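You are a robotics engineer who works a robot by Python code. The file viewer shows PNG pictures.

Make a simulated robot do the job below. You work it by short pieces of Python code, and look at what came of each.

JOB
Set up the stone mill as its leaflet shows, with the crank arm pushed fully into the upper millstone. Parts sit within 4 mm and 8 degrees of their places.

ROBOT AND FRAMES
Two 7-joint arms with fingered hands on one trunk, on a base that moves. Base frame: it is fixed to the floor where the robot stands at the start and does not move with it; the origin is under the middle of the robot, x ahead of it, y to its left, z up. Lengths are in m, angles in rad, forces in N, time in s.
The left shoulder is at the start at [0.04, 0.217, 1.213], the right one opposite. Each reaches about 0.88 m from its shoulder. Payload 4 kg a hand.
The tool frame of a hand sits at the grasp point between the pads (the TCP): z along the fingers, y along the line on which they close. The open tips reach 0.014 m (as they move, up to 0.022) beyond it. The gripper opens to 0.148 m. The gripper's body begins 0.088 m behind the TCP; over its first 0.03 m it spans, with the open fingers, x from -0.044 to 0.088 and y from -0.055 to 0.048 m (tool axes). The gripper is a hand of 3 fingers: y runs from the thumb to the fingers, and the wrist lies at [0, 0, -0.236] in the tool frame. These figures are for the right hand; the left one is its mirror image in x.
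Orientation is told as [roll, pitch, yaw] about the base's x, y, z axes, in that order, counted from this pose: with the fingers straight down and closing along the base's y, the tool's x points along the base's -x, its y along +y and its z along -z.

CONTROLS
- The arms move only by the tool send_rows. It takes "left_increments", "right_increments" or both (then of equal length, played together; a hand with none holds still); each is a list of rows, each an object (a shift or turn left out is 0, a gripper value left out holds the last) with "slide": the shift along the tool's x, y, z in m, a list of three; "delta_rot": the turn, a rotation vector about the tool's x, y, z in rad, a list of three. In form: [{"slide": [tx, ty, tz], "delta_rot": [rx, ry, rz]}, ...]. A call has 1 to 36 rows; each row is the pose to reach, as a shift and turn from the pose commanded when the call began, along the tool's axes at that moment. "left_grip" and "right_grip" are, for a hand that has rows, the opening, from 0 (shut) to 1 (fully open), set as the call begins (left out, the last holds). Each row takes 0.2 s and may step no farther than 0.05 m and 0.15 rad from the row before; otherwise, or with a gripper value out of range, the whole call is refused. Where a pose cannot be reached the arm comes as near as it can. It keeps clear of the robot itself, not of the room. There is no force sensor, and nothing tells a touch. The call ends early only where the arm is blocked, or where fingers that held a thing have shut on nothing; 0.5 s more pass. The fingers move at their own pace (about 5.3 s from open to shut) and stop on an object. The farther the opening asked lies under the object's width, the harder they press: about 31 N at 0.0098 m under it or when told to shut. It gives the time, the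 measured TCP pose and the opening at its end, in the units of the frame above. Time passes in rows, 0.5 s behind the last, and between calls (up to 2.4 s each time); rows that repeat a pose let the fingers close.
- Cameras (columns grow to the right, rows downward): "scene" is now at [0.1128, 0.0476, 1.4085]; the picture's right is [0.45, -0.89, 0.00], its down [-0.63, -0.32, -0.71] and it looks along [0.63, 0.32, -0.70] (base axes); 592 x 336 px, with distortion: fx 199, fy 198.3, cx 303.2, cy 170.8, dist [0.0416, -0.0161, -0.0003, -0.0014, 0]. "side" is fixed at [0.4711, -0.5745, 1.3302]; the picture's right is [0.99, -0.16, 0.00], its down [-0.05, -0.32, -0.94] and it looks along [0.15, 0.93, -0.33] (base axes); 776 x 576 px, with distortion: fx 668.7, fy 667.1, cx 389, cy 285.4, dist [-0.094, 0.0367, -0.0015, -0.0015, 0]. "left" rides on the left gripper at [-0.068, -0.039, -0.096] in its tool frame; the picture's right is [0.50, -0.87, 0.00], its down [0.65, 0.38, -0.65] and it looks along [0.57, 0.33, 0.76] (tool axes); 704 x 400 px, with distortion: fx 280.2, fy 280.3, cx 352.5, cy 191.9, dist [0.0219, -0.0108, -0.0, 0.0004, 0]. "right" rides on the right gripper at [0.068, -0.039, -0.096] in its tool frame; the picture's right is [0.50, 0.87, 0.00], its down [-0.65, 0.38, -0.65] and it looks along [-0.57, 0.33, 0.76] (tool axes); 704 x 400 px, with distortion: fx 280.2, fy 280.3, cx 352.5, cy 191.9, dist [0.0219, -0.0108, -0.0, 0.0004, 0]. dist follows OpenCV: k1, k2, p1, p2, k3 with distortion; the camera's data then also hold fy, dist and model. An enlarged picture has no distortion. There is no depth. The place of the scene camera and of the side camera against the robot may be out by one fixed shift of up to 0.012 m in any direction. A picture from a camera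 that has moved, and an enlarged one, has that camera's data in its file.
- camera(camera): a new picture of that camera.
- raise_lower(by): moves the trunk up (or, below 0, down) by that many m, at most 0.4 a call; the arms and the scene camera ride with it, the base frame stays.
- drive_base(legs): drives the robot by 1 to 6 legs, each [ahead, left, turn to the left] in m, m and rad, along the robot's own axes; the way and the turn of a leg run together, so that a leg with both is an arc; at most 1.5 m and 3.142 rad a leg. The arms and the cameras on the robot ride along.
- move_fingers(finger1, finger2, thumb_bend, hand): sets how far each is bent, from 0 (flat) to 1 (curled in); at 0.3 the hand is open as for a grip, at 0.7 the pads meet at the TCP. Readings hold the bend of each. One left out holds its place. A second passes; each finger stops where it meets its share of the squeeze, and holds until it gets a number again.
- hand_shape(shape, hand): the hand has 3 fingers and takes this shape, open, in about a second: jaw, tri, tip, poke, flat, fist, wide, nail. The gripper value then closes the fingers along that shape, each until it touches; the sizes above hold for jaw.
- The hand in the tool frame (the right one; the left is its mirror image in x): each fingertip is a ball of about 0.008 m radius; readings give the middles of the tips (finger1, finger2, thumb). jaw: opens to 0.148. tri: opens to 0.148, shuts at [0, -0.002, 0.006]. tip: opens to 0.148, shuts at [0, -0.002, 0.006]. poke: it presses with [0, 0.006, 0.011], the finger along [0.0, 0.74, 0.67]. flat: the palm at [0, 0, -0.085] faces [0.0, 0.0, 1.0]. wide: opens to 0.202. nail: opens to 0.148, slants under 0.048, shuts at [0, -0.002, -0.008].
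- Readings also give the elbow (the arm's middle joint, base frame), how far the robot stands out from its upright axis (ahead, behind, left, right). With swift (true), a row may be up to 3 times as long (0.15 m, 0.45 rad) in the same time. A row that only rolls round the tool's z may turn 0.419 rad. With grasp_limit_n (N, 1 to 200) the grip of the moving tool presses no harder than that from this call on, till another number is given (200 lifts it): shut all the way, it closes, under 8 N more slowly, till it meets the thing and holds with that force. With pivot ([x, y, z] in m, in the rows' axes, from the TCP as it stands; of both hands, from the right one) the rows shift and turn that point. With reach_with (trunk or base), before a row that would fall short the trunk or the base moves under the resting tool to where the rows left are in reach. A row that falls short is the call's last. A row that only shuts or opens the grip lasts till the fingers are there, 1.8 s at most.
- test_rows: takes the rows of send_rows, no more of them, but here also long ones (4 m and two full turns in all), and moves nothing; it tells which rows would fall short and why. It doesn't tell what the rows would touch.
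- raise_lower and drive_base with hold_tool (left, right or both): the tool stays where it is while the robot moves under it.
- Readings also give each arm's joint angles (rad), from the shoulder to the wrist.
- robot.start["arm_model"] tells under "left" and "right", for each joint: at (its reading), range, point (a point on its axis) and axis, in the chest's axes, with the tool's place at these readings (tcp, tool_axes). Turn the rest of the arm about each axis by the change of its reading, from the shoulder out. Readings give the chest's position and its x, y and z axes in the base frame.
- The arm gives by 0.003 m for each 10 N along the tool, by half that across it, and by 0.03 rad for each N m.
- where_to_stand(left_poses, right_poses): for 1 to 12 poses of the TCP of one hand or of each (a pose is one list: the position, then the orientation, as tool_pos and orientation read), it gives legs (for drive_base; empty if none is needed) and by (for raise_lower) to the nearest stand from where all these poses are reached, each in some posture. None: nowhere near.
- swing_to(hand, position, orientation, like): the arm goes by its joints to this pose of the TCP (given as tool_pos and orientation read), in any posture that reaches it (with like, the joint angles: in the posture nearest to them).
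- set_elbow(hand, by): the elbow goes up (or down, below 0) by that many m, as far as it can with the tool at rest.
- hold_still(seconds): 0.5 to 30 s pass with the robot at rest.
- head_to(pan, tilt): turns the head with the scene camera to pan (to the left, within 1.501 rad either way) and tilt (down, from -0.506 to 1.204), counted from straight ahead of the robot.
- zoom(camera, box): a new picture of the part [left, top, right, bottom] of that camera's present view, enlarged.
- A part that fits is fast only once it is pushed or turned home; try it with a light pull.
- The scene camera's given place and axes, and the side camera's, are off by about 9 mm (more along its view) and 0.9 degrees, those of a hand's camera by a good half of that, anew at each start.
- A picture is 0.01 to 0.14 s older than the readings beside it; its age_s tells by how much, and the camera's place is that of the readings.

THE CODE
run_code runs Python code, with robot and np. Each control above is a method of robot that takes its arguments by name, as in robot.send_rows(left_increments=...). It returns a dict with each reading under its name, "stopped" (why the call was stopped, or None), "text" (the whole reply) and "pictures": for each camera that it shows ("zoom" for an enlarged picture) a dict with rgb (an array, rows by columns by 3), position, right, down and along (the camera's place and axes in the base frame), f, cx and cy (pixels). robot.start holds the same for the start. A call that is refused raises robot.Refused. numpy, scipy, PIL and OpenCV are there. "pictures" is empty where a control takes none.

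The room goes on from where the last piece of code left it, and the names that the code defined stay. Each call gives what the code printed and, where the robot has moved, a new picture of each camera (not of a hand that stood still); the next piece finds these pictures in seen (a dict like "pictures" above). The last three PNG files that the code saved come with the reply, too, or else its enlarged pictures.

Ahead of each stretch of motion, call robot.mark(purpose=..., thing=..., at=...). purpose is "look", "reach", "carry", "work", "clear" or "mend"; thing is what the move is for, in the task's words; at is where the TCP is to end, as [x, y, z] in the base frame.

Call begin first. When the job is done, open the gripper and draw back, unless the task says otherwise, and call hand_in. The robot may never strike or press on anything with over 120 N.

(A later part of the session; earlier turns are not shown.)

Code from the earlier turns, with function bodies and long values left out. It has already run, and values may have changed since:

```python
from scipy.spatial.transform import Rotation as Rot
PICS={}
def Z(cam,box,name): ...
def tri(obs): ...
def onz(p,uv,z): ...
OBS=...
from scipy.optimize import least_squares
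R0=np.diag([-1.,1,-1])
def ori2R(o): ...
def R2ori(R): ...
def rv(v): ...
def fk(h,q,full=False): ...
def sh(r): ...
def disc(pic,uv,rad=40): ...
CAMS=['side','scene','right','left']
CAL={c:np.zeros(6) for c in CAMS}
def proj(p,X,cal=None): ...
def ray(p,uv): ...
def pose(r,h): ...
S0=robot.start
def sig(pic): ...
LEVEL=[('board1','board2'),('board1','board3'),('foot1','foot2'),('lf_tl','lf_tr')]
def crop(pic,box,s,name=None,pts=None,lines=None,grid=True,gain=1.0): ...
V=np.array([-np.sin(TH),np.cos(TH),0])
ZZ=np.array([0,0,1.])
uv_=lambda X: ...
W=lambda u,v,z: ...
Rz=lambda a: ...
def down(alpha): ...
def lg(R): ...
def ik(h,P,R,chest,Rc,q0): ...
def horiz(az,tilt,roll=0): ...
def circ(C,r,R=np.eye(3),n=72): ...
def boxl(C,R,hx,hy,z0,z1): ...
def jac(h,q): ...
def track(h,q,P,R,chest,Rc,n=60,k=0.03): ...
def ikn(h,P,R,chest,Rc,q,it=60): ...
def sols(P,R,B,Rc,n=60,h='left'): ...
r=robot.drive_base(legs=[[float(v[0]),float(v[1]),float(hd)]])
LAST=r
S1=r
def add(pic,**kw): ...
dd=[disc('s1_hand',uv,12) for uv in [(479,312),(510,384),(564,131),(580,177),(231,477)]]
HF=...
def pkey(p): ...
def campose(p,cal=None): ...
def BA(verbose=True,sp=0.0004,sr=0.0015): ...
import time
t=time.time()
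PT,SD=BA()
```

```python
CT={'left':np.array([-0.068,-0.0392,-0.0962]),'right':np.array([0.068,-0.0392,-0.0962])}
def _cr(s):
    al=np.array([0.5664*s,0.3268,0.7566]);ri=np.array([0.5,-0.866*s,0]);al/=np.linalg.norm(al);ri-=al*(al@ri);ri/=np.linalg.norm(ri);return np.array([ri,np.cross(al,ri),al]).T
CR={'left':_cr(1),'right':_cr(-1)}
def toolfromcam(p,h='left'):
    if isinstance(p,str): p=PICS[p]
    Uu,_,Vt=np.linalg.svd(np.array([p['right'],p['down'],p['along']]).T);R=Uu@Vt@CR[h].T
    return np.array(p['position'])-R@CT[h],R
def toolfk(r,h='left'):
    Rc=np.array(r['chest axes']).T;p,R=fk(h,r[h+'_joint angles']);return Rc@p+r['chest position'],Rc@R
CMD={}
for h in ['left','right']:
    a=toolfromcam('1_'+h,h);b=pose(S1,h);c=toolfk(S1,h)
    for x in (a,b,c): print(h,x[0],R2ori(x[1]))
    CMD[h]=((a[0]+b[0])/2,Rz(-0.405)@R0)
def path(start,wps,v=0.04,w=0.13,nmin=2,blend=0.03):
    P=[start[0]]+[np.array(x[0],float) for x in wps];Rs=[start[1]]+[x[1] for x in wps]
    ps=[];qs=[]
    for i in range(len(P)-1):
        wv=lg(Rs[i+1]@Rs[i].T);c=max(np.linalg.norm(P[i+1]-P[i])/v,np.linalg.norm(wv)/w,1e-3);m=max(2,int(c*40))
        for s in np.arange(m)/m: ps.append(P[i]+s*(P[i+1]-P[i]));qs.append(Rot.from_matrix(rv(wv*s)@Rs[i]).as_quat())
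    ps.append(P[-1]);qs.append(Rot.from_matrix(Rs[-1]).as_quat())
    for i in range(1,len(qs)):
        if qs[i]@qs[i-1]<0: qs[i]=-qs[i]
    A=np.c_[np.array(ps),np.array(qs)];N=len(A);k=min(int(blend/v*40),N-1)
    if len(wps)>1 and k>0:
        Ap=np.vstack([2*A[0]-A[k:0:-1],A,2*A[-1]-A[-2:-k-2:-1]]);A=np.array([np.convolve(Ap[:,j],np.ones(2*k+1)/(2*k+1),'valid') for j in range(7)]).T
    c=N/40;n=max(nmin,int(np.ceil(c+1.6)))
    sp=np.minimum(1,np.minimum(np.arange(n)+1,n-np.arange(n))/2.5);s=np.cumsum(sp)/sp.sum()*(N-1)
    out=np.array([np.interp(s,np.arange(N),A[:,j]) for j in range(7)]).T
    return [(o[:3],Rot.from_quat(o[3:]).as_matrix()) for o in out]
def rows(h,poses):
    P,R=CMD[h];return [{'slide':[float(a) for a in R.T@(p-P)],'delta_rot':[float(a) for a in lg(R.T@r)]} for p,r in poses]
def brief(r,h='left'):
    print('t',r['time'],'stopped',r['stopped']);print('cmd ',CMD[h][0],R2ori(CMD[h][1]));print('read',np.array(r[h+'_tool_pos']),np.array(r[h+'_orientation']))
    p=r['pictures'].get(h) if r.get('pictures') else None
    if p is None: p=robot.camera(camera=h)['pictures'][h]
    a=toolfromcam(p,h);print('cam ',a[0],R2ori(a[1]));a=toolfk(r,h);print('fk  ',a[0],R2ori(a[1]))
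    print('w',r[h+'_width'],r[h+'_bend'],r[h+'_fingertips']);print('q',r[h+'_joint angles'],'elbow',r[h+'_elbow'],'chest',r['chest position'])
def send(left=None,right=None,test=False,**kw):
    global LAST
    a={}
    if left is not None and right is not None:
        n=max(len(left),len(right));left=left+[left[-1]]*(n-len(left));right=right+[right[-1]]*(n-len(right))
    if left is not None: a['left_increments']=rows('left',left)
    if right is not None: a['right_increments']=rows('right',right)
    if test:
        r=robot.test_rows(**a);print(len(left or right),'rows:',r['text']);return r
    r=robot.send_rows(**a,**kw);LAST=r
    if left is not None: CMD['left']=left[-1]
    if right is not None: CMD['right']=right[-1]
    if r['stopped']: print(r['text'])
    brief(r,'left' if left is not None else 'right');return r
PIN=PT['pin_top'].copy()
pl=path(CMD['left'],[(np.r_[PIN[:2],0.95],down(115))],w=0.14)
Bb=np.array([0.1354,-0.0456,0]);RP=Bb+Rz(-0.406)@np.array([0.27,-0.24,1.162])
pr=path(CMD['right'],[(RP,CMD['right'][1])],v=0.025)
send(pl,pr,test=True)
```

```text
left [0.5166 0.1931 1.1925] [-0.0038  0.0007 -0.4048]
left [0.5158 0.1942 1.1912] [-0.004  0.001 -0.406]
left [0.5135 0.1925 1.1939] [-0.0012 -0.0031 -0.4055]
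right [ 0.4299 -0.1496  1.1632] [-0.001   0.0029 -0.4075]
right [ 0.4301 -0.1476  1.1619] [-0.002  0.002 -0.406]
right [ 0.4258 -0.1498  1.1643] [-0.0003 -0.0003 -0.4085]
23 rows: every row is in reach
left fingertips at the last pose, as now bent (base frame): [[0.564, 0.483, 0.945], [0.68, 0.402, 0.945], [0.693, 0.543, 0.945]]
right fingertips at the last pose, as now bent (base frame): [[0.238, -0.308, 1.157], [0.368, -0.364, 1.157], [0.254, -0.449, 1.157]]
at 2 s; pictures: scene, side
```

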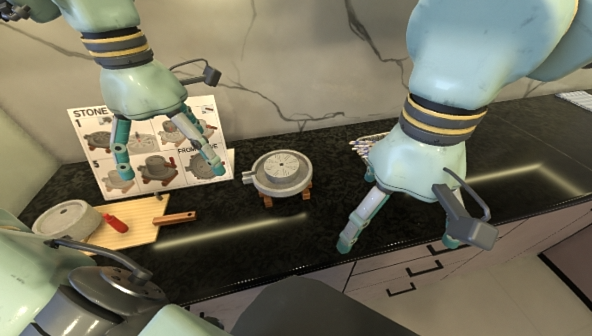

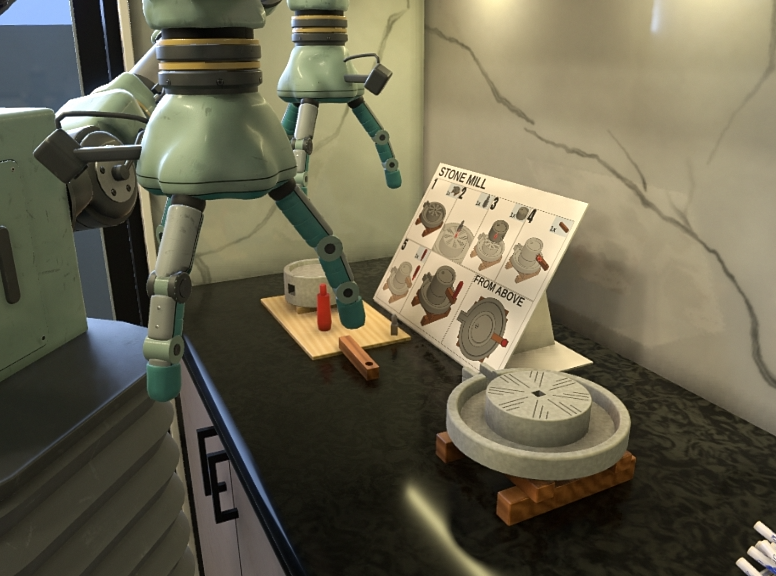

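```python
robot.mark(purpose='reach',thing='pivot pin of the stone mill',at=[0.646,0.478,0.904])
r=send(pl,pr,left_grip=0.19);S2=r
for k in r['pictures']: PICS['2_'+k]=dict(r['pictures'][k],cam=k)
def ZA(cam,X,name,zoom=6,ref=None):
    p=dict(robot.camera(camera=cam)['pictures'][cam],cam=cam);PICS[name+'_full']=p
    H,Wd=p['rgb'].shape[:2];u,v=proj(p,np.array(X));w=Wd/zoom;h=H/zoom
    l=int(np.clip(u-w/2,0,Wd-w));t=int(np.clip(v-h/2,0,H-h))
    return Z(cam,[l,t,int(l+w),int(t+h)],name)
ZA('left',PIN,'l2',3);ZA('side',PIN+ZZ*0.04,'s2',5)
print(proj('l2',PIN))
```

```text
t 8.3 stopped None
cmd  [0.646  0.4779 0.95  ] [0.     0.     2.5307]
read [0.6451 0.4758 0.9514] [0.002 0.003 2.528]
cam  [0.6459 0.4766 0.9505] [0.0024 0.0042 2.5292]
fk   [0.6423 0.4751 0.9552] [-0.0022  0.0056  2.5296]
w 0.03 [0.63, 0.63, 0.62] [[-0.0187, 0.0107, 0.0062], [0.0186, 0.0112, 0.0061], [0.0004, -0.0232, 0.0043]]
q [0.984, 1.777, -1.23, 1.496, -1.911, 1.6, 0.614] elbow [0.3701, 0.4821, 1.2468] chest [0.1366, -0.0481, 1.2131]
l2 (397, 704, 3) 839.8 377.4 375.6
s2 (577, 776, 3) 3339.8 365.1 257.9
[353.6839 199.908 ]
at 8 s; pictures: scene, right, left, side, l2.png, s2.png
```

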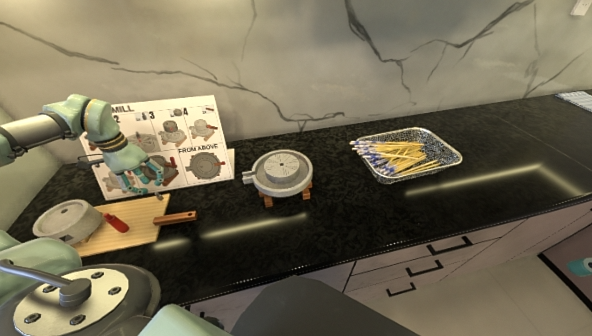

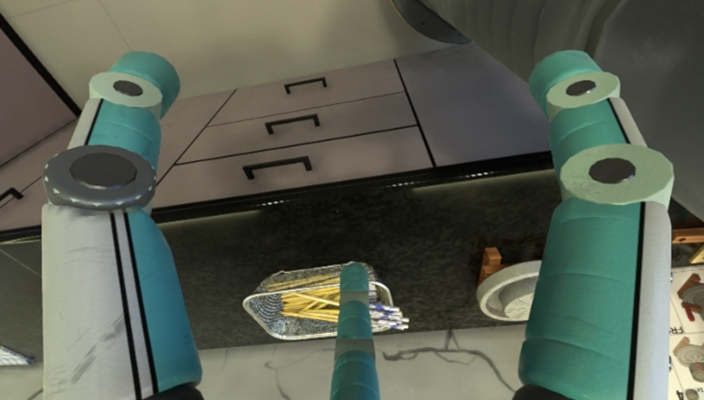

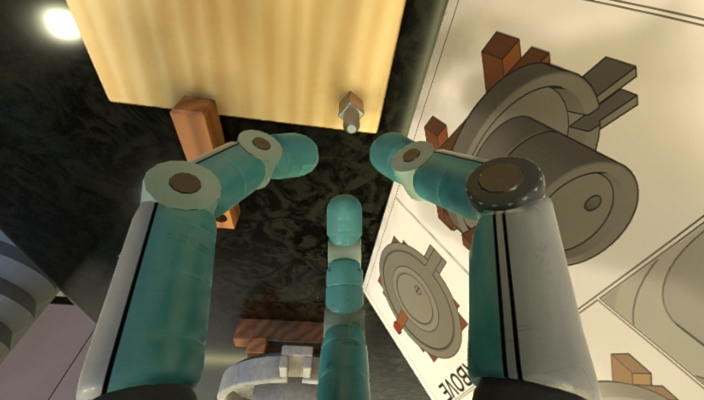

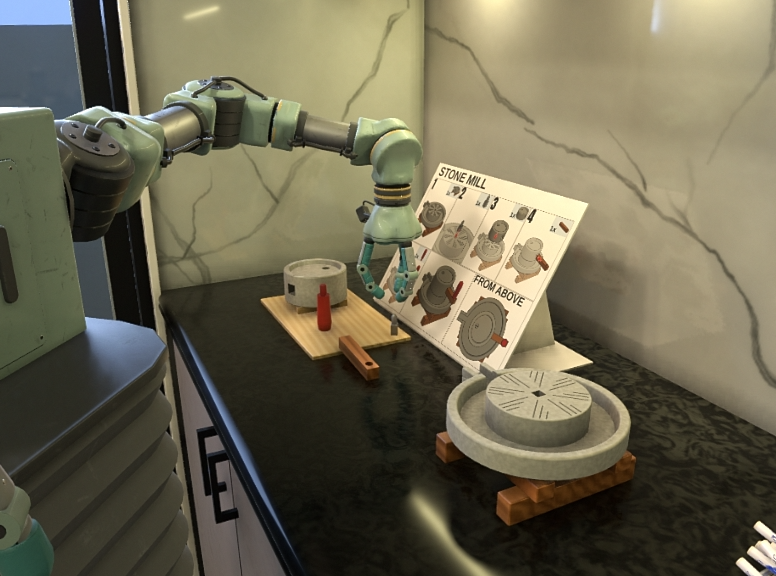

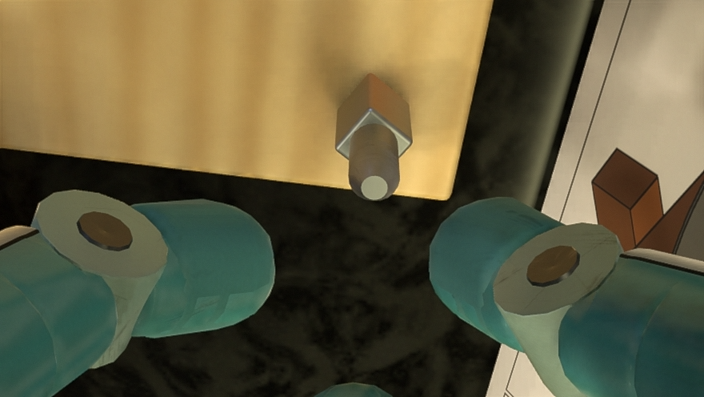

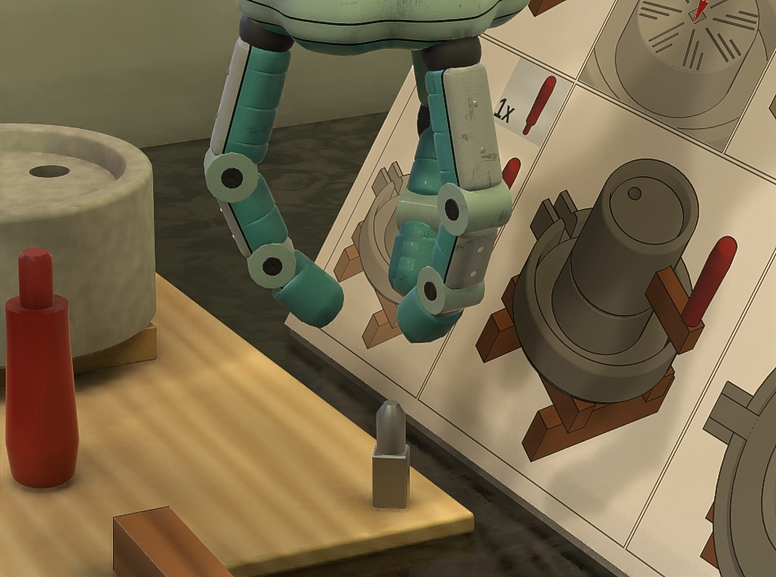

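```python
ZA('left',PT['lf_a'],'l2a',4);ZA('left',PT['lf_b'],'l2b',4);ZA('left',PT['arm_tipB'],'l2c',3)
for n,k in [('l2a','lf_a'),('l2b','lf_b'),('l2c','arm_tipB'),('l2c','arm_tipA'),('l2c','board1'),('l2','board2')]: print(k,proj(n,PT[k]))
P,R=toolfromcam('2_left');print(proj('s2',P+np.array(S2['left_fingertips'])@R.T))
print([disc('s2',uv,14) for uv in [(231,178),(272,266),(452,209),(430,291)]])
print([disc('2_left',uv,25) for uv in [(184,183),(260,143),(497,177),(412,154)]])
```

```text
l2a (397, 704, 3) 1117.5 112.5 -198.5
l2b (397, 704, 3) 1118.5 -527.4 106.9
l2c (397, 704, 3) 840.3 814.1 420.1
lf_a [354.5659 202.2056]
lf_b [351.7064 200.6105]
arm_tipB [353.6871 201.5047]
arm_tipA [251.1004 193.1279]
board1 [ 75.659  168.9727]
board2 [431.8449 210.5288]
Traceback (most recent call last):
  File "code22", line 4, in <module>
    P,R=toolfromcam('2_left');print(proj('s2',P+np.array(S2['left_fingertips'])@R.T))
        ~~~~~~~~~~~^^^^^^^^^^
  File "code20", line 7, in toolfromcam
    if isinstance(p,str): p=PICS[p]
                            ~~~~^^^
KeyError: '2_left'
at 8 s; pictures: l2a.png, l2b.png, l2c.png
```

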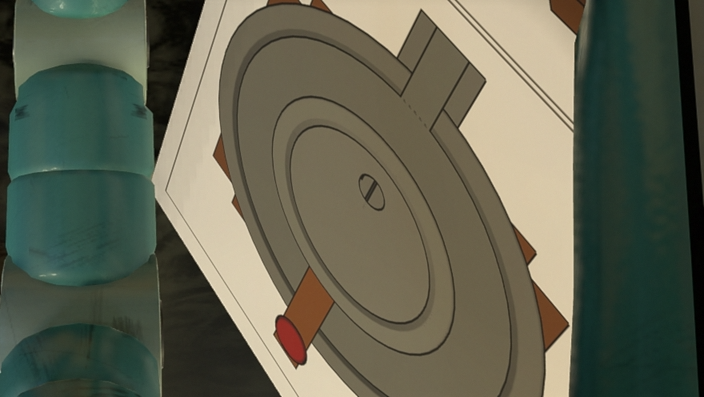

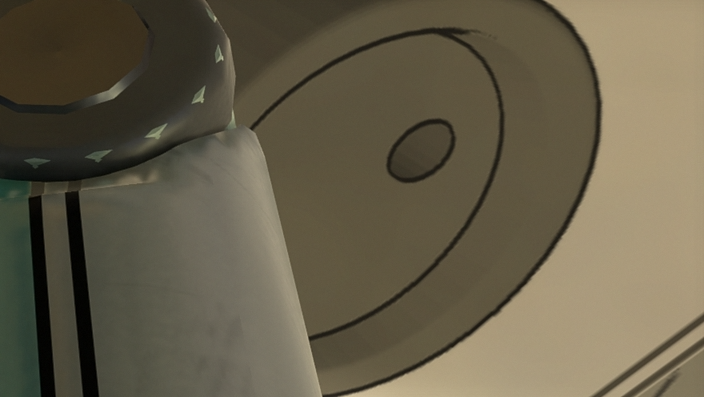

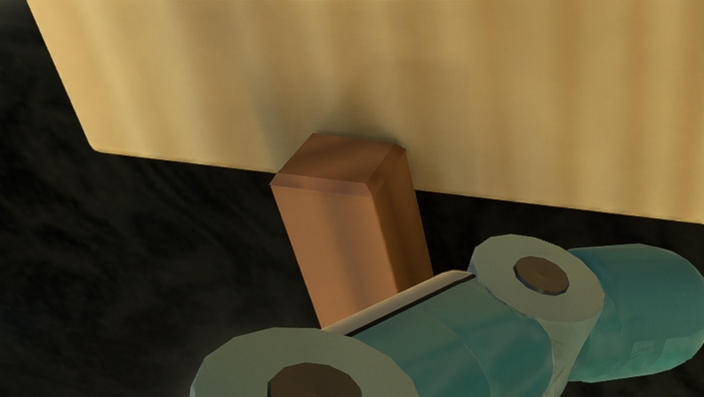

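```python
PICS['2_left']=PICS['l2_full']
add('l2',pin_top=(374.5,187.5),board2=(452,200.5));add('l2a',lf_a=(371.5,192));add('l2b',lf_b=(421,150.5));add('l2c',arm_tipB=(371,196),arm_tipA=(271,185),board1=(92,151))
P,R=toolfromcam('2_left');print(proj('s2',P+np.array(S2['left_fingertips'])@R.T))
d2=[disc('s2',uv,14)[:2] for uv in [(231,178),(272,266),(452,209),(430,291)]];print(d2)
HF2=[('s2',d2[1],'2_left',150,1,'2d'),('s2',d2[3],'2_left',30,1,'2d'),('l2',(104.5,230.5),'2_left',150,1,'2d'),('s2',d2[0],'2_left',150,0,'2p'),('s2',d2[2],'2_left',30,0,'2p'),('2_left',(184,183),'2_left',150,0,'2p')]
RD={id(S0):'0_',id(S1):'1_'}
def BA(verbose=True,sp=0.0005,sr=0.0015):
    keys=[k for k in OBS if len(OBS[k])>1];X0=np.array([tri(OBS[k])[0] for k in keys])
    nk=sorted({pkey(p) for k in keys for p,_ in OBS[k] if PICS[p]['cam']!='side'});st=sorted({h[5] for h in HF2})
    x0=np.r_[np.concatenate([CAL[c] for c in CAMS]),[0.066,-0.047,0.009,0.0775,-0.015,0.009],X0.ravel(),np.zeros(6*len(nk)),[0.04,-0.02]*len(st)];n1=30+X0.size;n2=n1+6*len(nk)
    TP={n:toolfromcam(n,PICS[n]['cam']) for n in [RD[id(h[2])]+h[3] for h in HF]+[h[2] for h in HF2]}
    def res(x,show=False):
        cal={c:x[6*i:6*i+6] for i,c in enumerate(CAMS)};J=x[24:30].reshape(2,3);X=dict(zip(keys,x[30:n1].reshape(-1,3)));r=[];JS=dict(zip(st,x[n2:].reshape(-1,2)))
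        for i,k in enumerate(nk):
            cal[k]=x[n1+6*i:n1+6*i+6];r+=list(cal[k][:3]/sp)+list(cal[k][3:]/sr)
        for c in CAMS:
            s=(0.008,0.01) if c in('side','scene') else (0.003,0.006)
            r+=list(cal[c][:3]/s[0])+list(cal[c][3:]/s[1])
        for k in keys:
            for pic,uv in OBS[k]:
                e=(proj(pic,X[k],cal)-uv);s=sig(pic)*(2 if k[:4] in('boar','foot') else 1);r+=list(e/s)
                if show and np.abs(e/s).max()>2: print(k,pic,e)
        T2={}
        for n,(P,R) in TP.items():
            h=PICS[n]['cam'];c=cal.get(pkey(n),np.zeros(6));Rc=R@CR[h];R2=Rc@rv(c[3:])@CR[h].T;T2[n]=(P+R@CT[h]+Rc@c[:3]-R2@CT[h],R2)
        for pic,uv,n,az,j,s,sid in [(a,b,RD[id(c)]+d,e,f,g,None) for a,b,c,d,e,f,g in HF]+[(a,b,c,d,e,1.0,f) for a,b,c,d,e,f in HF2]:
            P,R=T2[n];a=np.radians(az);er=np.array([np.cos(a),np.sin(a),0]);et=np.array([-np.sin(a),np.cos(a),0])
            if j==2: Wp=P+R@(er*0.0822+[0,0,0.0057])
            else:
                rz=J[j] if sid is None else JS[sid]
                C=P+R@(er*rz[0]+[0,0,rz[1]]);sg=np.sign((np.array(PICS[pic]['position'])-C)@(R@et));Wp=C+sg*J[j,2]*(R@et)
            e=proj(pic,Wp,cal)-uv;s=max(s,0.6);r+=list(e/s)
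            if show and np.abs(e/s).max()>2: print('HF',pic,az,j,e)
        for a,b in LEVEL: r.append((X[a][2]-X[b][2])/0.0005)
        return np.array(r)
    o=least_squares(res,x0,loss='soft_l1',x_scale=0.01,max_nfev=25)
    for i,c in enumerate(CAMS): CAL[c]=o.x[6*i:6*i+6]
    for i,k in enumerate(nk): CAL[k]=o.x[n1+6*i:n1+6*i+6];print(k[0],CAL[k])
    res(o.x,verbose)
    sd=np.sqrt(np.diag(np.linalg.inv(o.jac.T@o.jac)))
    for i,c in enumerate(CAMS): print(c,CAL[c],sd[6*i:6*i+6])
    print('joints',o.x[24:30],o.x[n2:],'cost',o.cost)
    return dict(zip(keys,o.x[30:n1].reshape(-1,3))),dict(zip(keys,sd[30:n1].reshape(-1,3)))
PT,SD=BA()
for k in PT: print(k,PT[k],SD[k])
```

```text
l2 pin_top [ 20.8 -12.4]
l2 board2 [ 20.2 -10. ]
l2a lf_a [ 16.9 -10.2]
l2b lf_b [ 69.3 -50.1]
l2c arm_tipB [17.3 -5.5]
l2c arm_tipA [19.9 -8.1]
l2c board1 [ 16.3 -18. ]
[[327.5201 299.6368]
 [427.4964 315.7357]
 [421.3974 271.938 ]]
[(np.float64(231.6), np.float64(177.8)), (np.float64(272.1), np.float64(266.1)), (np.float64(451.3), np.float64(209.5)), (np.float64(429.9), np.float64(290.7))]
left [ 0.     -0.0003 -0.0001  0.0003  0.0002  0.0001]
left [-0.0013  0.0001 -0.0014 -0.0001 -0.0004 -0.0001]
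right [ 0.0001 -0.0005 -0.0004 -0.0005  0.0001  0.    ]
right [ 0.0001 -0.0003  0.0003  0.0007  0.0003 -0.0004]
scene [-0.     -0.0002  0.0001  0.0008  0.0007 -0.    ]
scene [-0.0001  0.0002 -0.0001 -0.0008 -0.0006 -0.0002]
lf_b sc_leaf [-3.3676 -1.4268]
lf_b l2b [-9.1143  0.0116]
HF s2 150 0 [13.8653 24.8314]
HF s2 30 0 [-4.0688 22.8169]
HF 2_left 150 0 [ 30.1582 -12.7973]
side [-0.0042 -0.0016  0.0072 -0.0026 -0.0013  0.0034] [0.0011 0.0011 0.0017 0.0013 0.0013 0.0013]
scene [-0.0066 -0.0102 -0.0021 -0.001  -0.013   0.0098] [0.0011 0.0011 0.001  0.0021 0.0024 0.0017]
right [-0.0005  0.0007  0.0033  0.0004  0.0009  0.0025] [0.0003 0.0005 0.0006 0.0016 0.002  0.0015]
left [ 0.0031  0.0001 -0.0003  0.0018  0.0054  0.0076] [0.0003 0.0005 0.0006 0.0021 0.0021 0.0016]
joints [ 0.0668 -0.0462  0.0079  0.078  -0.0149  0.0082] [ 0.0382 -0.0084  0.0468 -0.0301] cost 157.36555470087555
arm_hole [0.5852 0.3448 0.881 ] [0.0008 0.0009 0.0011]
arm_tipA [0.5474 0.4362 0.8881] [0.0007 0.0008 0.001 ]
arm_tipB [0.5659 0.4421 0.8881] [0.0008 0.0008 0.001 ]
arm_endA [0.58   0.3269 0.8808] [0.0008 0.0009 0.0011]
arm_endB [0.5988 0.3338 0.8801] [0.0008 0.0009 0.0011]
arm_endAb [0.5794 0.3296 0.8609] [0.0008 0.0009 0.0011]
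pin_top [0.6469 0.4797 0.9045] [0.0009 0.0008 0.001 ]
h_top [0.5294 0.518  0.9531] [0.0008 0.0013 0.0011]
board1 [0.5025 0.4126 0.8666] [0.0008 0.0011 0.0011]
board2 [0.6739 0.4659 0.8665] [0.0011 0.001  0.0011]
board3 [0.4152 0.6954 0.8671] [0.0011 0.0025 0.0013]
feed [0.5449 0.6679 0.9339] [0.0009 0.0023 0.0014]
hole [0.7447 0.0722 0.9606] [0.001  0.0009 0.001 ]
hole1 [0.7368 0.0763 0.9606] [0.001  0.0009 0.001 ]
hole2 [0.7487 0.0799 0.9607] [0.001  0.0009 0.001 ]
hole3 [0.7526 0.0682 0.9604] [0.001  0.0009 0.001 ]
hole4 [0.7406 0.0645 0.9605] [0.001  0.0009 0.001 ]
foot1 [ 0.6824 -0.0272  0.8621] [0.0012 0.0014 0.0014]
foot2 [0.6437 0.0967 0.8621] [0.0012 0.0015 0.0014]
lf_bl [0.6362 0.6683 0.8642] [0.0012 0.0022 0.0017]
lf_tl [0.7773 0.7084 1.1251] [0.0016 0.003  0.0013]
lf_tr [0.9    0.3093 1.1253] [0.0016 0.0019 0.0012]
lf_a [0.7602 0.3701 0.92  ] [0.0011 0.0009 0.0011]
lf_b [0.74   0.5179 0.9615] [0.0012 0.0011 0.001 ]
lf_c [0.7337 0.5824 0.985 ] [0.0016 0.0024 0.0014]
lf_d [0.7739 0.436  0.987 ] [0.0015 0.0021 0.0014]
at 8 s; pictures: none, as the robot has not moved
```

```python
_ls=least_squares
import scipy.optimize
def least_squares(f,x0,**kw):
    if kw.get('loss')=='soft_l1':
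        x0=scipy.optimize.least_squares(f,x0,x_scale=0.01,max_nfev=6,method='trf').x
        kw['max_nfev']=8;kw['f_scale']=1.5
    return scipy.optimize.least_squares(f,x0,**kw)
PT,SD=BA()
for k in PT: print(k,PT[k],SD[k])
crop('s_leaf',(260,280,320,330),8,'a',pts=[PT['lf_b']]);crop('sc_leaf',(235,180,285,220),8,'b',pts=[PT['lf_b']])
```

```text
left [-0.0003 -0.0004 -0.0002  0.0005 -0.0003  0.0001]
left [-0.0006 -0.0002 -0.0002 -0.0001 -0.0002  0.0004]
right [ 0.0003 -0.0005 -0.0004 -0.0006  0.0002  0.0005]
right [-0.0001  0.0002  0.0002  0.0001 -0.0003 -0.0003]
scene [ 0.     -0.      0.0001  0.0006  0.0002  0.0001]
scene [-0.      0.     -0.0001 -0.0006 -0.0005  0.0001]
lf_b sc_leaf [-2.7993 -1.5052]
side [-0.0034 -0.0026  0.0044 -0.0041 -0.0012  0.0032] [0.0009 0.0009 0.0012 0.001  0.001  0.0011]
scene [-0.0064 -0.0104 -0.0025 -0.0008 -0.0129  0.0085] [0.001  0.0009 0.0008 0.0017 0.0019 0.0016]
right [-0.0003  0.0005  0.0031  0.0006 -0.0005  0.0011] [0.0003 0.0004 0.0005 0.0014 0.0017 0.0013]
left [ 0.0031 -0.0001 -0.0005  0.002   0.0053  0.0079] [0.0003 0.0004 0.0005 0.0018 0.0018 0.0014]
joints [ 0.0665 -0.0469  0.0092  0.0781 -0.0149  0.0084] [ 0.0384 -0.0085  0.0512 -0.0399] cost 37.51329211206243
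arm_hole [0.5862 0.3455 0.8796] [0.0006 0.0008 0.0009]
arm_tipA [0.5481 0.4366 0.8871] [0.0005 0.0006 0.0008]
arm_tipB [0.5667 0.4424 0.8871] [0.0005 0.0006 0.0008]
arm_endA [0.5809 0.3276 0.8793] [0.0006 0.0007 0.0009]
arm_endB [0.5999 0.3345 0.8786] [0.0006 0.0007 0.0009]
arm_endAb [0.5804 0.3303 0.8594] [0.0006 0.0008 0.0009]
pin_top [0.6477 0.4801 0.9036] [0.0006 0.0006 0.0008]
h_top [0.5302 0.5196 0.9516] [0.0006 0.0011 0.001 ]
board1 [0.5031 0.4129 0.8652] [0.0006 0.0008 0.0009]
board2 [0.6748 0.4661 0.8654] [0.0007 0.0008 0.0009]
board3 [0.4156 0.6989 0.8652] [0.0009 0.002  0.001 ]
feed [0.5458 0.6711 0.9318] [0.0007 0.0019 0.0011]
hole [0.7464 0.0722 0.9597] [0.0008 0.0007 0.0009]
hole1 [0.7385 0.0763 0.9598] [0.0008 0.0007 0.0009]
hole2 [0.7504 0.0799 0.9598] [0.0008 0.0007 0.0009]
hole3 [0.7544 0.0682 0.9596] [0.0008 0.0007 0.0009]
hole4 [0.7423 0.0645 0.9596] [0.0008 0.0007 0.0009]
foot1 [ 0.6838 -0.0279  0.861 ] [0.001  0.0012 0.0012]
foot2 [0.645  0.0964 0.861 ] [0.001  0.0014 0.0013]
lf_bl [0.6379 0.6715 0.8615] [0.0009 0.0019 0.0014]
lf_tl [0.7792 0.7114 1.1241] [0.0013 0.0027 0.0011]
lf_tr [0.9032 0.3118 1.1245] [0.0013 0.0018 0.001 ]
lf_a [0.7611 0.3702 0.919 ] [0.0008 0.0007 0.0009]
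lf_b [0.7412 0.5184 0.9608] [0.0008 0.0006 0.0008]
lf_c [0.7361 0.5862 0.983 ] [0.0012 0.0022 0.0012]
lf_d [0.7759 0.4376 0.9857] [0.0012 0.0018 0.0011]
at 8 s; pictures: a.png, b.png
```

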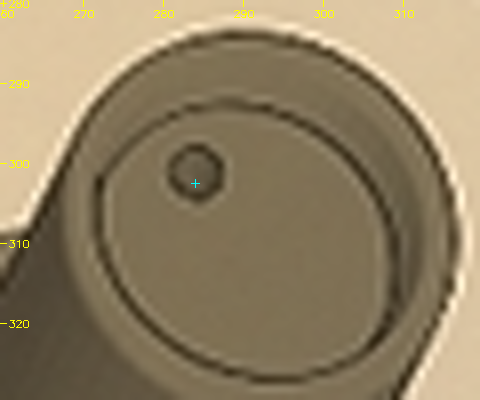

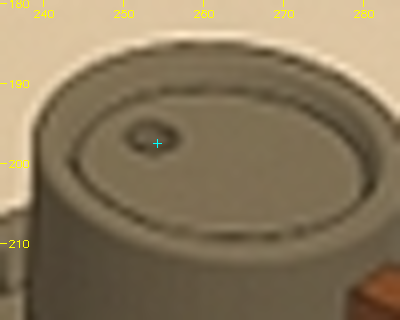

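```python
add('s_leaf',lf_b=(284,301));add('sc_leaf',lf_b=(253.5,196.7))
def toolnow(name,h='left'):
    P,R=toolfromcam(name,h);c=CAL.get(pkey(name),np.zeros(6));Rc=R@CR[h];R2=Rc@rv(c[3:])@CR[h].T
    return P+R@CT[h]+Rc@c[:3]-R2@CT[h],R2
PIN=PT['pin_top'].copy()
CMD['left']=toolnow('2_left');print(CMD['left'][0],R2ori(CMD['left'][1]))
G=np.r_[PIN[:2],PIN[2]-0.004]
robot.mark(purpose='reach',thing='pivot pin of the stone mill',at=[float(a) for a in G])
r=send(path(CMD['left'],[(G+ZZ*0.025,down(115)),(G,down(115))],v=0.015,blend=0.01));S3=r
ZA('left',PIN-ZZ*0.01,'l3',3);ZA('side',PIN,'s3',6)
print(proj('l3',PIN))
```

```text
s_leaf lf_b [ 0.1 -1.4]
sc_leaf lf_b [-0.7 -0.8]
[0.6452 0.4767 0.9505] [0.0023 0.0043 2.5288]
t 9.7 stopped None
cmd  [0.6477 0.4801 0.8996] [0.     0.     2.5307]
read [0.6498 0.4794 0.9015] [ 0.002 -0.004  2.531]
cam  [0.6486 0.48   0.9008] [ 0.0013 -0.0075  2.5327]
fk   [0.6459 0.4777 0.9047] [-0.0006 -0.0031  2.5306]
w 0.03 [0.63, 0.63, 0.62] [[-0.0187, 0.0107, 0.0062], [0.0186, 0.0112, 0.0061], [0.0004, -0.0232, 0.0043]]
q [0.953, 1.723, -1.339, 1.445, -1.84, 1.433, 0.663] elbow [0.3854, 0.4787, 1.2333] chest [0.1369, -0.048, 1.213]
l3 (397, 704, 3) 837.6 383.2 253.1
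s3 (577, 776, 3) 4000.7 360.6 116.1
[352.5678 241.411 ]
at 10 s; pictures: scene, left, side, l3.png, s3.png
```

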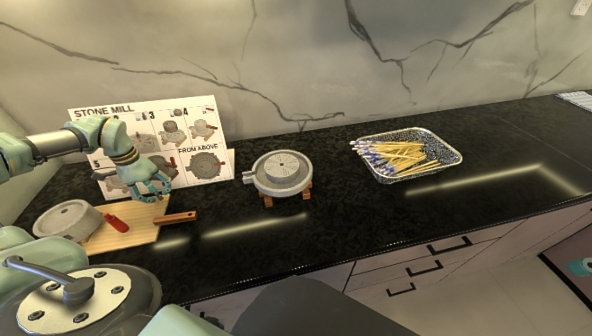

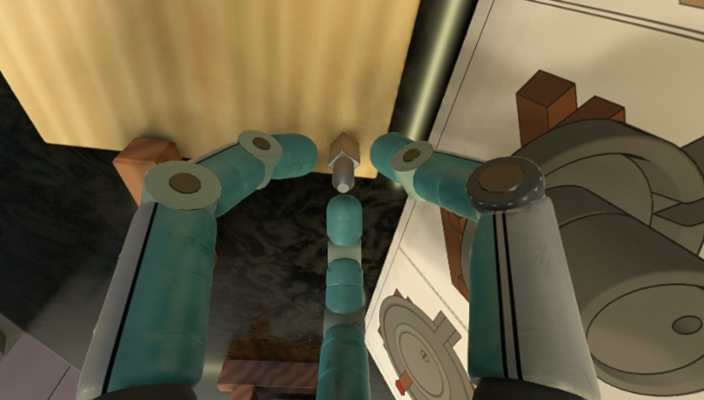

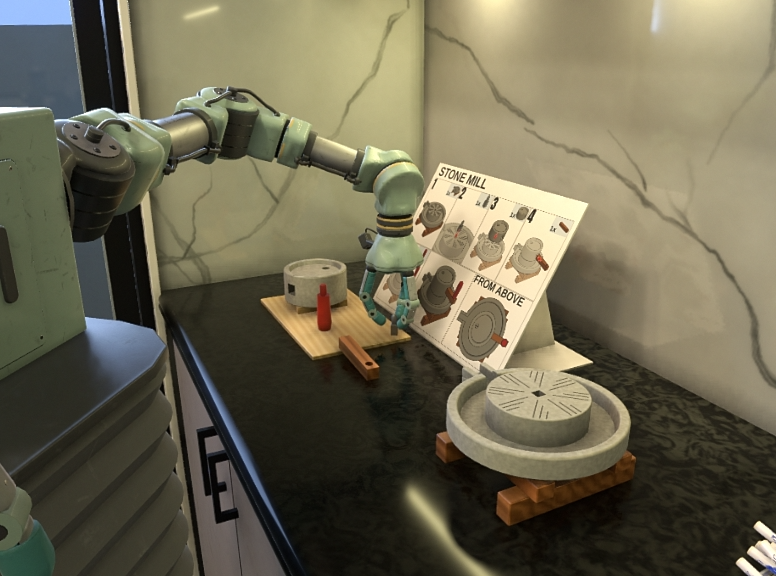

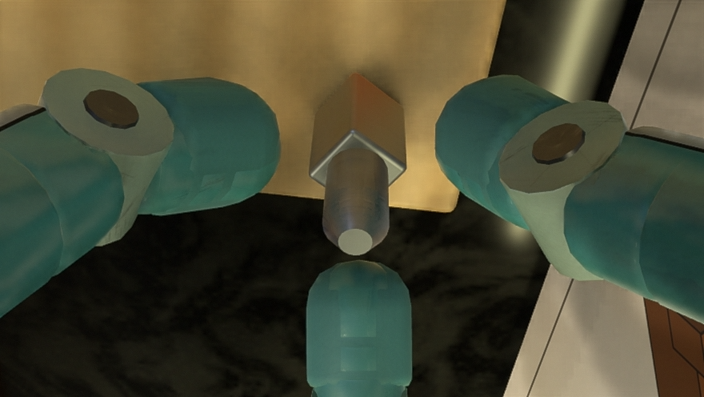

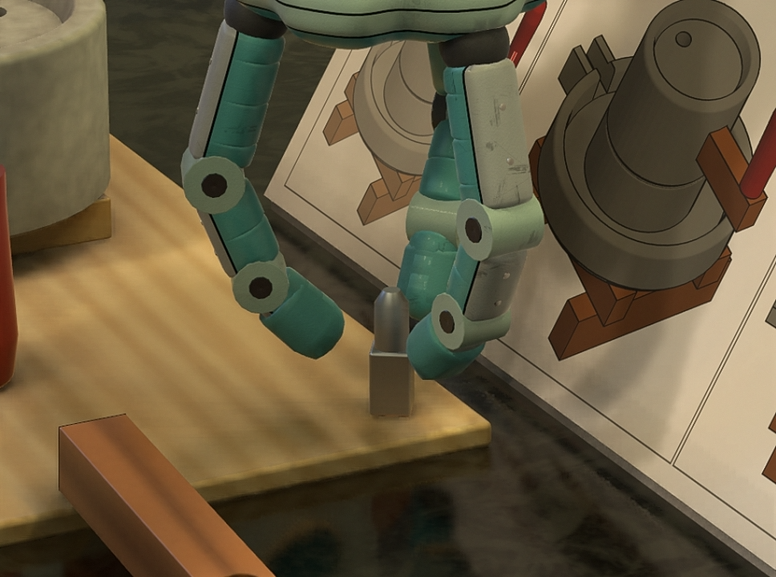

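```python
add('l3',pin_top=(355.5,241.5))
d3=[disc('s3',uv,18)[:2] for uv in [(214,185),(260,287),(473,230),(446,320)]];print(d3)
HF2+=[('s3',d3[1],'l3',150,1,'2d'),('s3',d3[3],'l3',30,1,'2d'),('s3',d3[0],'l3',150,0,'2p'),('s3',d3[2],'l3',30,0,'2p')]
ZA('left',PT['lf_a'],'l3a',4);ZA('left',PT['lf_b'],'l3b',4)
P,R=toolfromcam('l3');print(R.T@(PIN-P))
T=P+np.array(S3['left_fingertips'])@R.T
Rs=campose('s3')[1]
crop('s3',(240,220,540,440),3,'a',pts=list(T),lines=[[circ(t,0.008,Rs) for t in T],boxl(PIN,Rz(np.radians(-17.6)),0.00575,0.00575,-0.0365,-0.0178)],gain=1.3)
```

```text
l3 pin_top [2.9 0.1]
[(np.float64(213.9), np.float64(185.2)), (np.float64(260.3), np.float64(287.6)), (np.float64(473.1), np.float64(230.0)), (np.float64(446.6), np.float64(321.8))]
l3a (397, 704, 3) 1122.3 72.1 -429.2
l3b (397, 704, 3) 1104.3 -680.8 -323.5
[-0.0008  0.0004 -0.0028]
at 10 s; pictures: l3a.png, l3b.png, a.png
```

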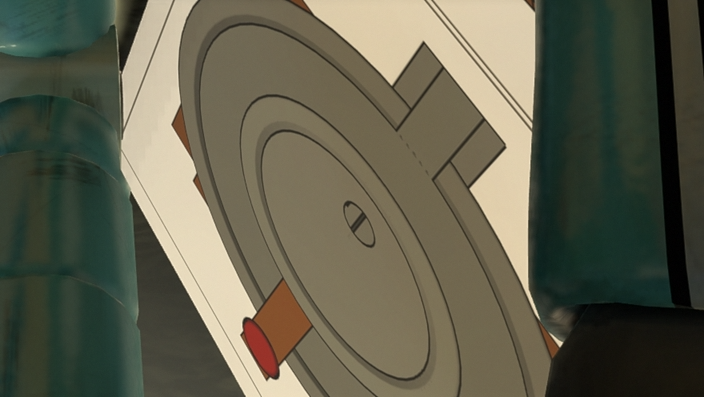

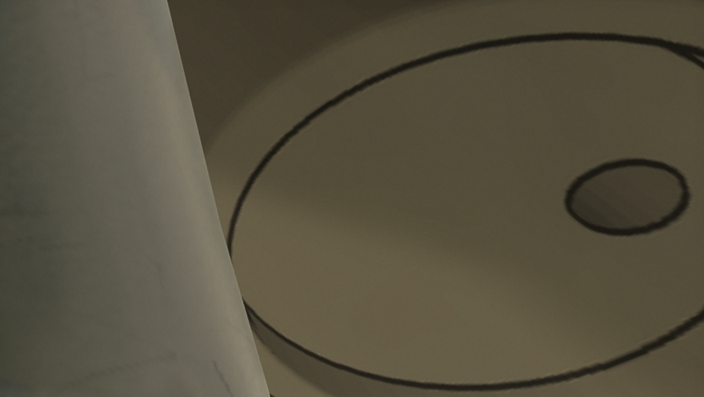

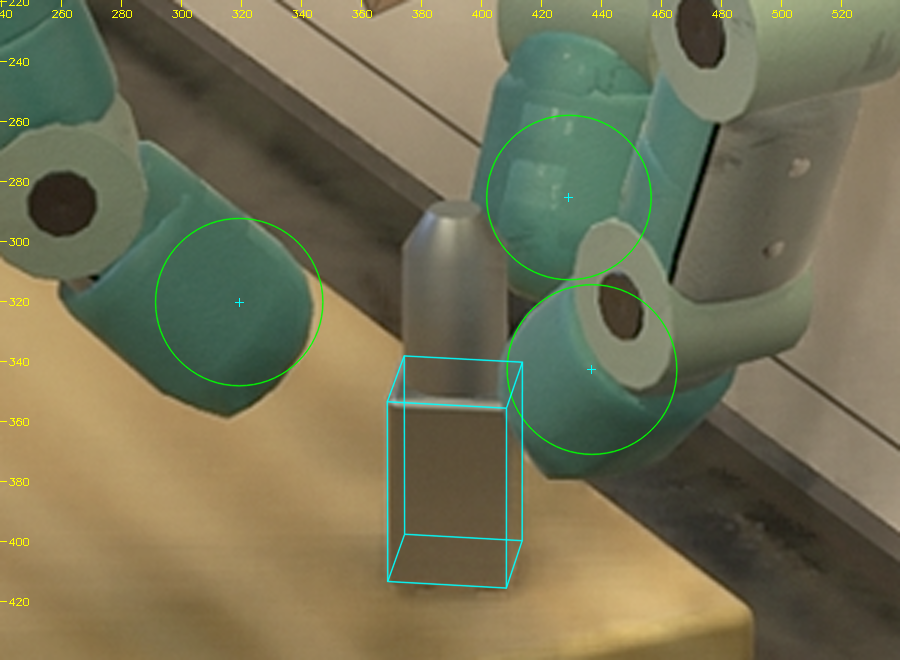

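```python
add('l3a',lf_a=(359,223.5));add('l3b',lf_b=(627,196.5))
r=send([CMD['left']],left_grip=0.0,grasp_limit_n=18);S4=r
ZA('left',PIN-ZZ*0.01,'l4',3);ZA('side',PIN,'s4',6)
crop('s4',(240,220,540,440),3,'a',lines=[boxl(PIN,Rz(np.radians(-17.6)),0.00575,0.00575,-0.0365,-0.0178)],gain=1.3)
```

```text
l3a lf_a [ 3.4 -3. ]
l3b lf_b [ 6.1 -0.3]
t 11.3 stopped None
cmd  [0.6477 0.4801 0.8996] [0.     0.     2.5307]
read [0.6471 0.4799 0.9003] [ 0.002 -0.004  2.531]
cam  [0.6484 0.4799 0.8992] [ 0.0004 -0.0062  2.5319]
fk   [0.6451 0.4782 0.9036] [ 0.0002 -0.0035  2.5306]
w 0.0079 [0.7, 0.7, 0.68] [[-0.0089, 0.0045, 0.0047], [0.0085, 0.0043, 0.0047], [0.0003, -0.0098, 0.0048]]
q [0.951, 1.724, -1.342, 1.445, -1.836, 1.428, 0.663] elbow [0.3854, 0.4787, 1.2333] chest [0.137, -0.0479, 1.213]
l4 (397, 704, 3) 837.1 383.2 247.1
s4 (577, 776, 3) 4000.7 360.6 116.1
at 11 s; pictures: scene, left, side, l4.png, s4.png, a.png
```

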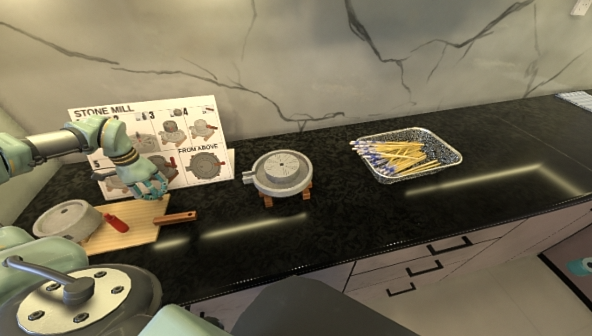

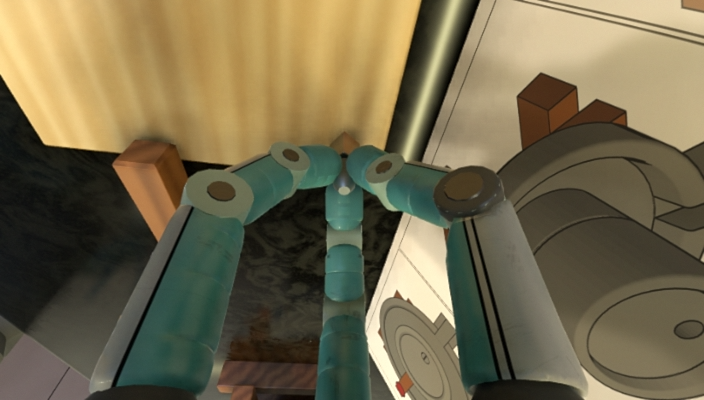

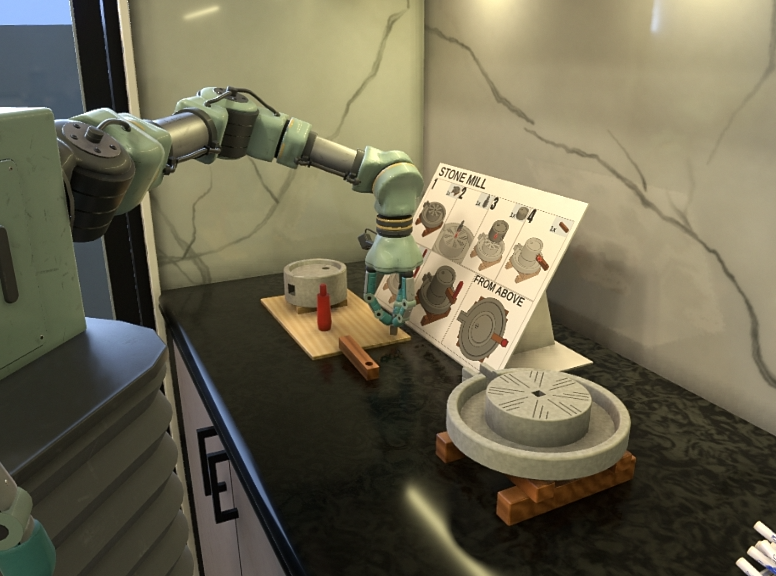

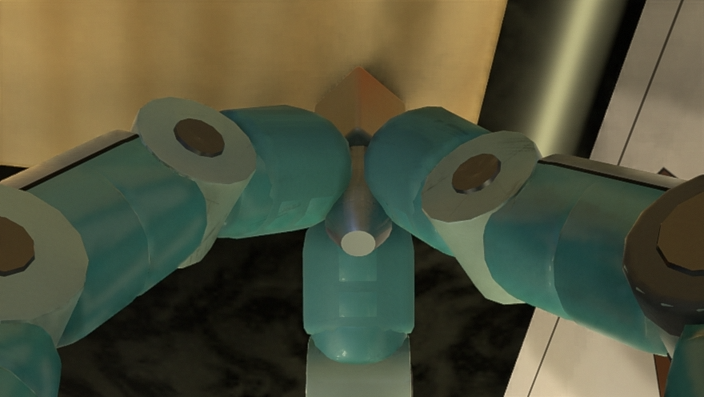

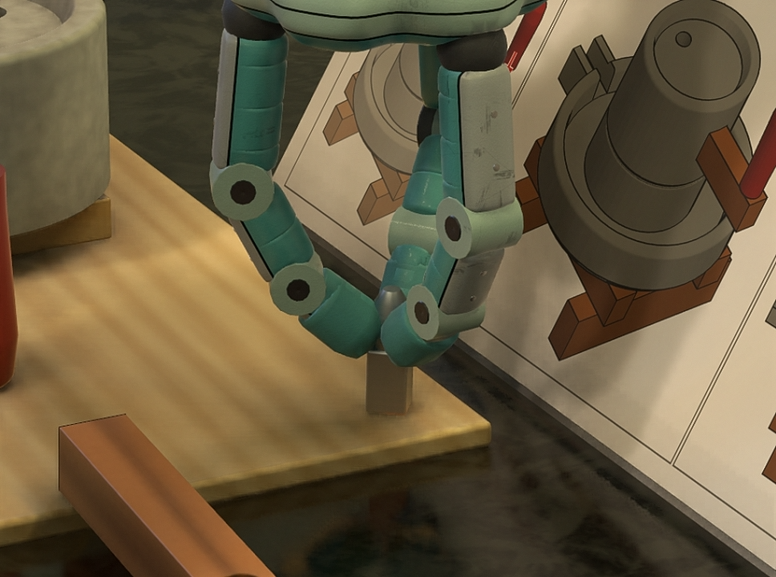

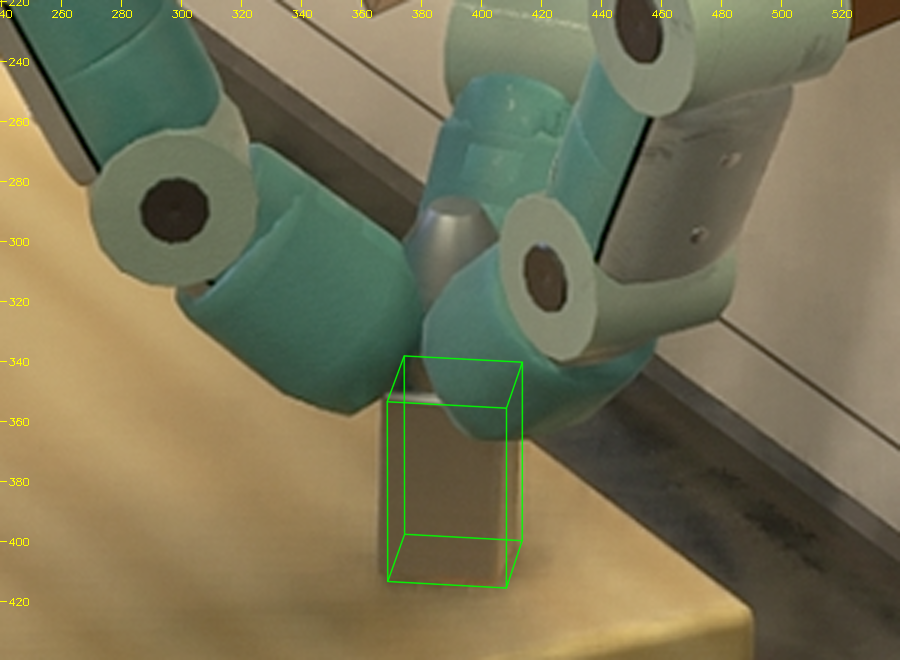

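```python
c=[onz('l3',uv,PIN[2]-0.018) for uv in [(310,176),(353,129),(406,167)]]
y1=np.degrees(np.arctan2(*(c[1]-c[0])[1::-1]));y2=np.degrees(np.arctan2(*(c[2]-c[1])[1::-1]));y3=np.degrees(np.arctan2(*(c[2]-c[0])[1::-1]));print(y1,y2,y3-45,np.linalg.norm(c[1]-c[0]),np.linalg.norm(c[2]-c[1]))
HOLE=PT['hole'].copy();AL=115+17.3-(y3-45-1);print(AL)
P=CMD['left'][0];T=np.r_[HOLE[:2],1.001]
pl=path(CMD['left'],[(P+ZZ*0.05,down(115)),(W(0.745,0.15,1.02),down(125)),(T+V*0.04+ZZ*0.025,down(AL)),(T,down(AL))],v=0.035,blend=0.025)
t=send(pl,test=True)
if 'every row' in t['text']:
    robot.mark(purpose='carry',thing='pivot pin into the square hole of the lower millstone',at=[float(HOLE[0]),float(HOLE[1]),0.977])
    r=send(pl);S5=r
    ZA('left',HOLE+ZZ*0.01,'l5',4);ZA('side',HOLE+ZZ*0.015,'s5',6);ZA('scene',HOLE+ZZ*0.015,'sc5',6)
```

```text
75.9727671088671 -15.575918821572287 -13.732828859884659 0.011463795972691678 0.011054906669795148
147.03282885988466
16 rows: every row is in reach
left fingertips at the last pose, as now bent (base frame): [[0.738, 0.067, 0.995], [0.755, 0.066, 0.995], [0.748, 0.082, 0.995]]
t 15.4 stopped None
cmd  [0.7464 0.0722 1.001 ] [0.     0.     3.0898]
read [0.7458 0.0723 1.0009] [-0.002 -0.001  3.085]
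cam  [0.7462 0.0712 1.0006] [-0.0018 -0.0007  3.0856]
fk   [0.7435 0.0716 1.0029] [-0.0022  0.0011  3.0856]
w 0.0085 [0.7, 0.7, 0.68] [[-0.0089, 0.0045, 0.0047], [0.0085, 0.0043, 0.0047], [-0.0008, -0.0104, 0.0044]]
q [1.372, 0.927, -1.175, 1.616, -2.51, 2.278, 1.747] elbow [0.5811, 0.2931, 1.1748] chest [0.1379, -0.0485, 1.2113]
l5 (397, 704, 3) 1114.7 377.7 376.4
s5 (577, 776, 3) 3921.1 -499.6 -280.9
sc5 (335, 592, 3) 1187.0 432.9 225.8
at 15 s; pictures: scene, left, side, l5.png, s5.png, sc5.png
```

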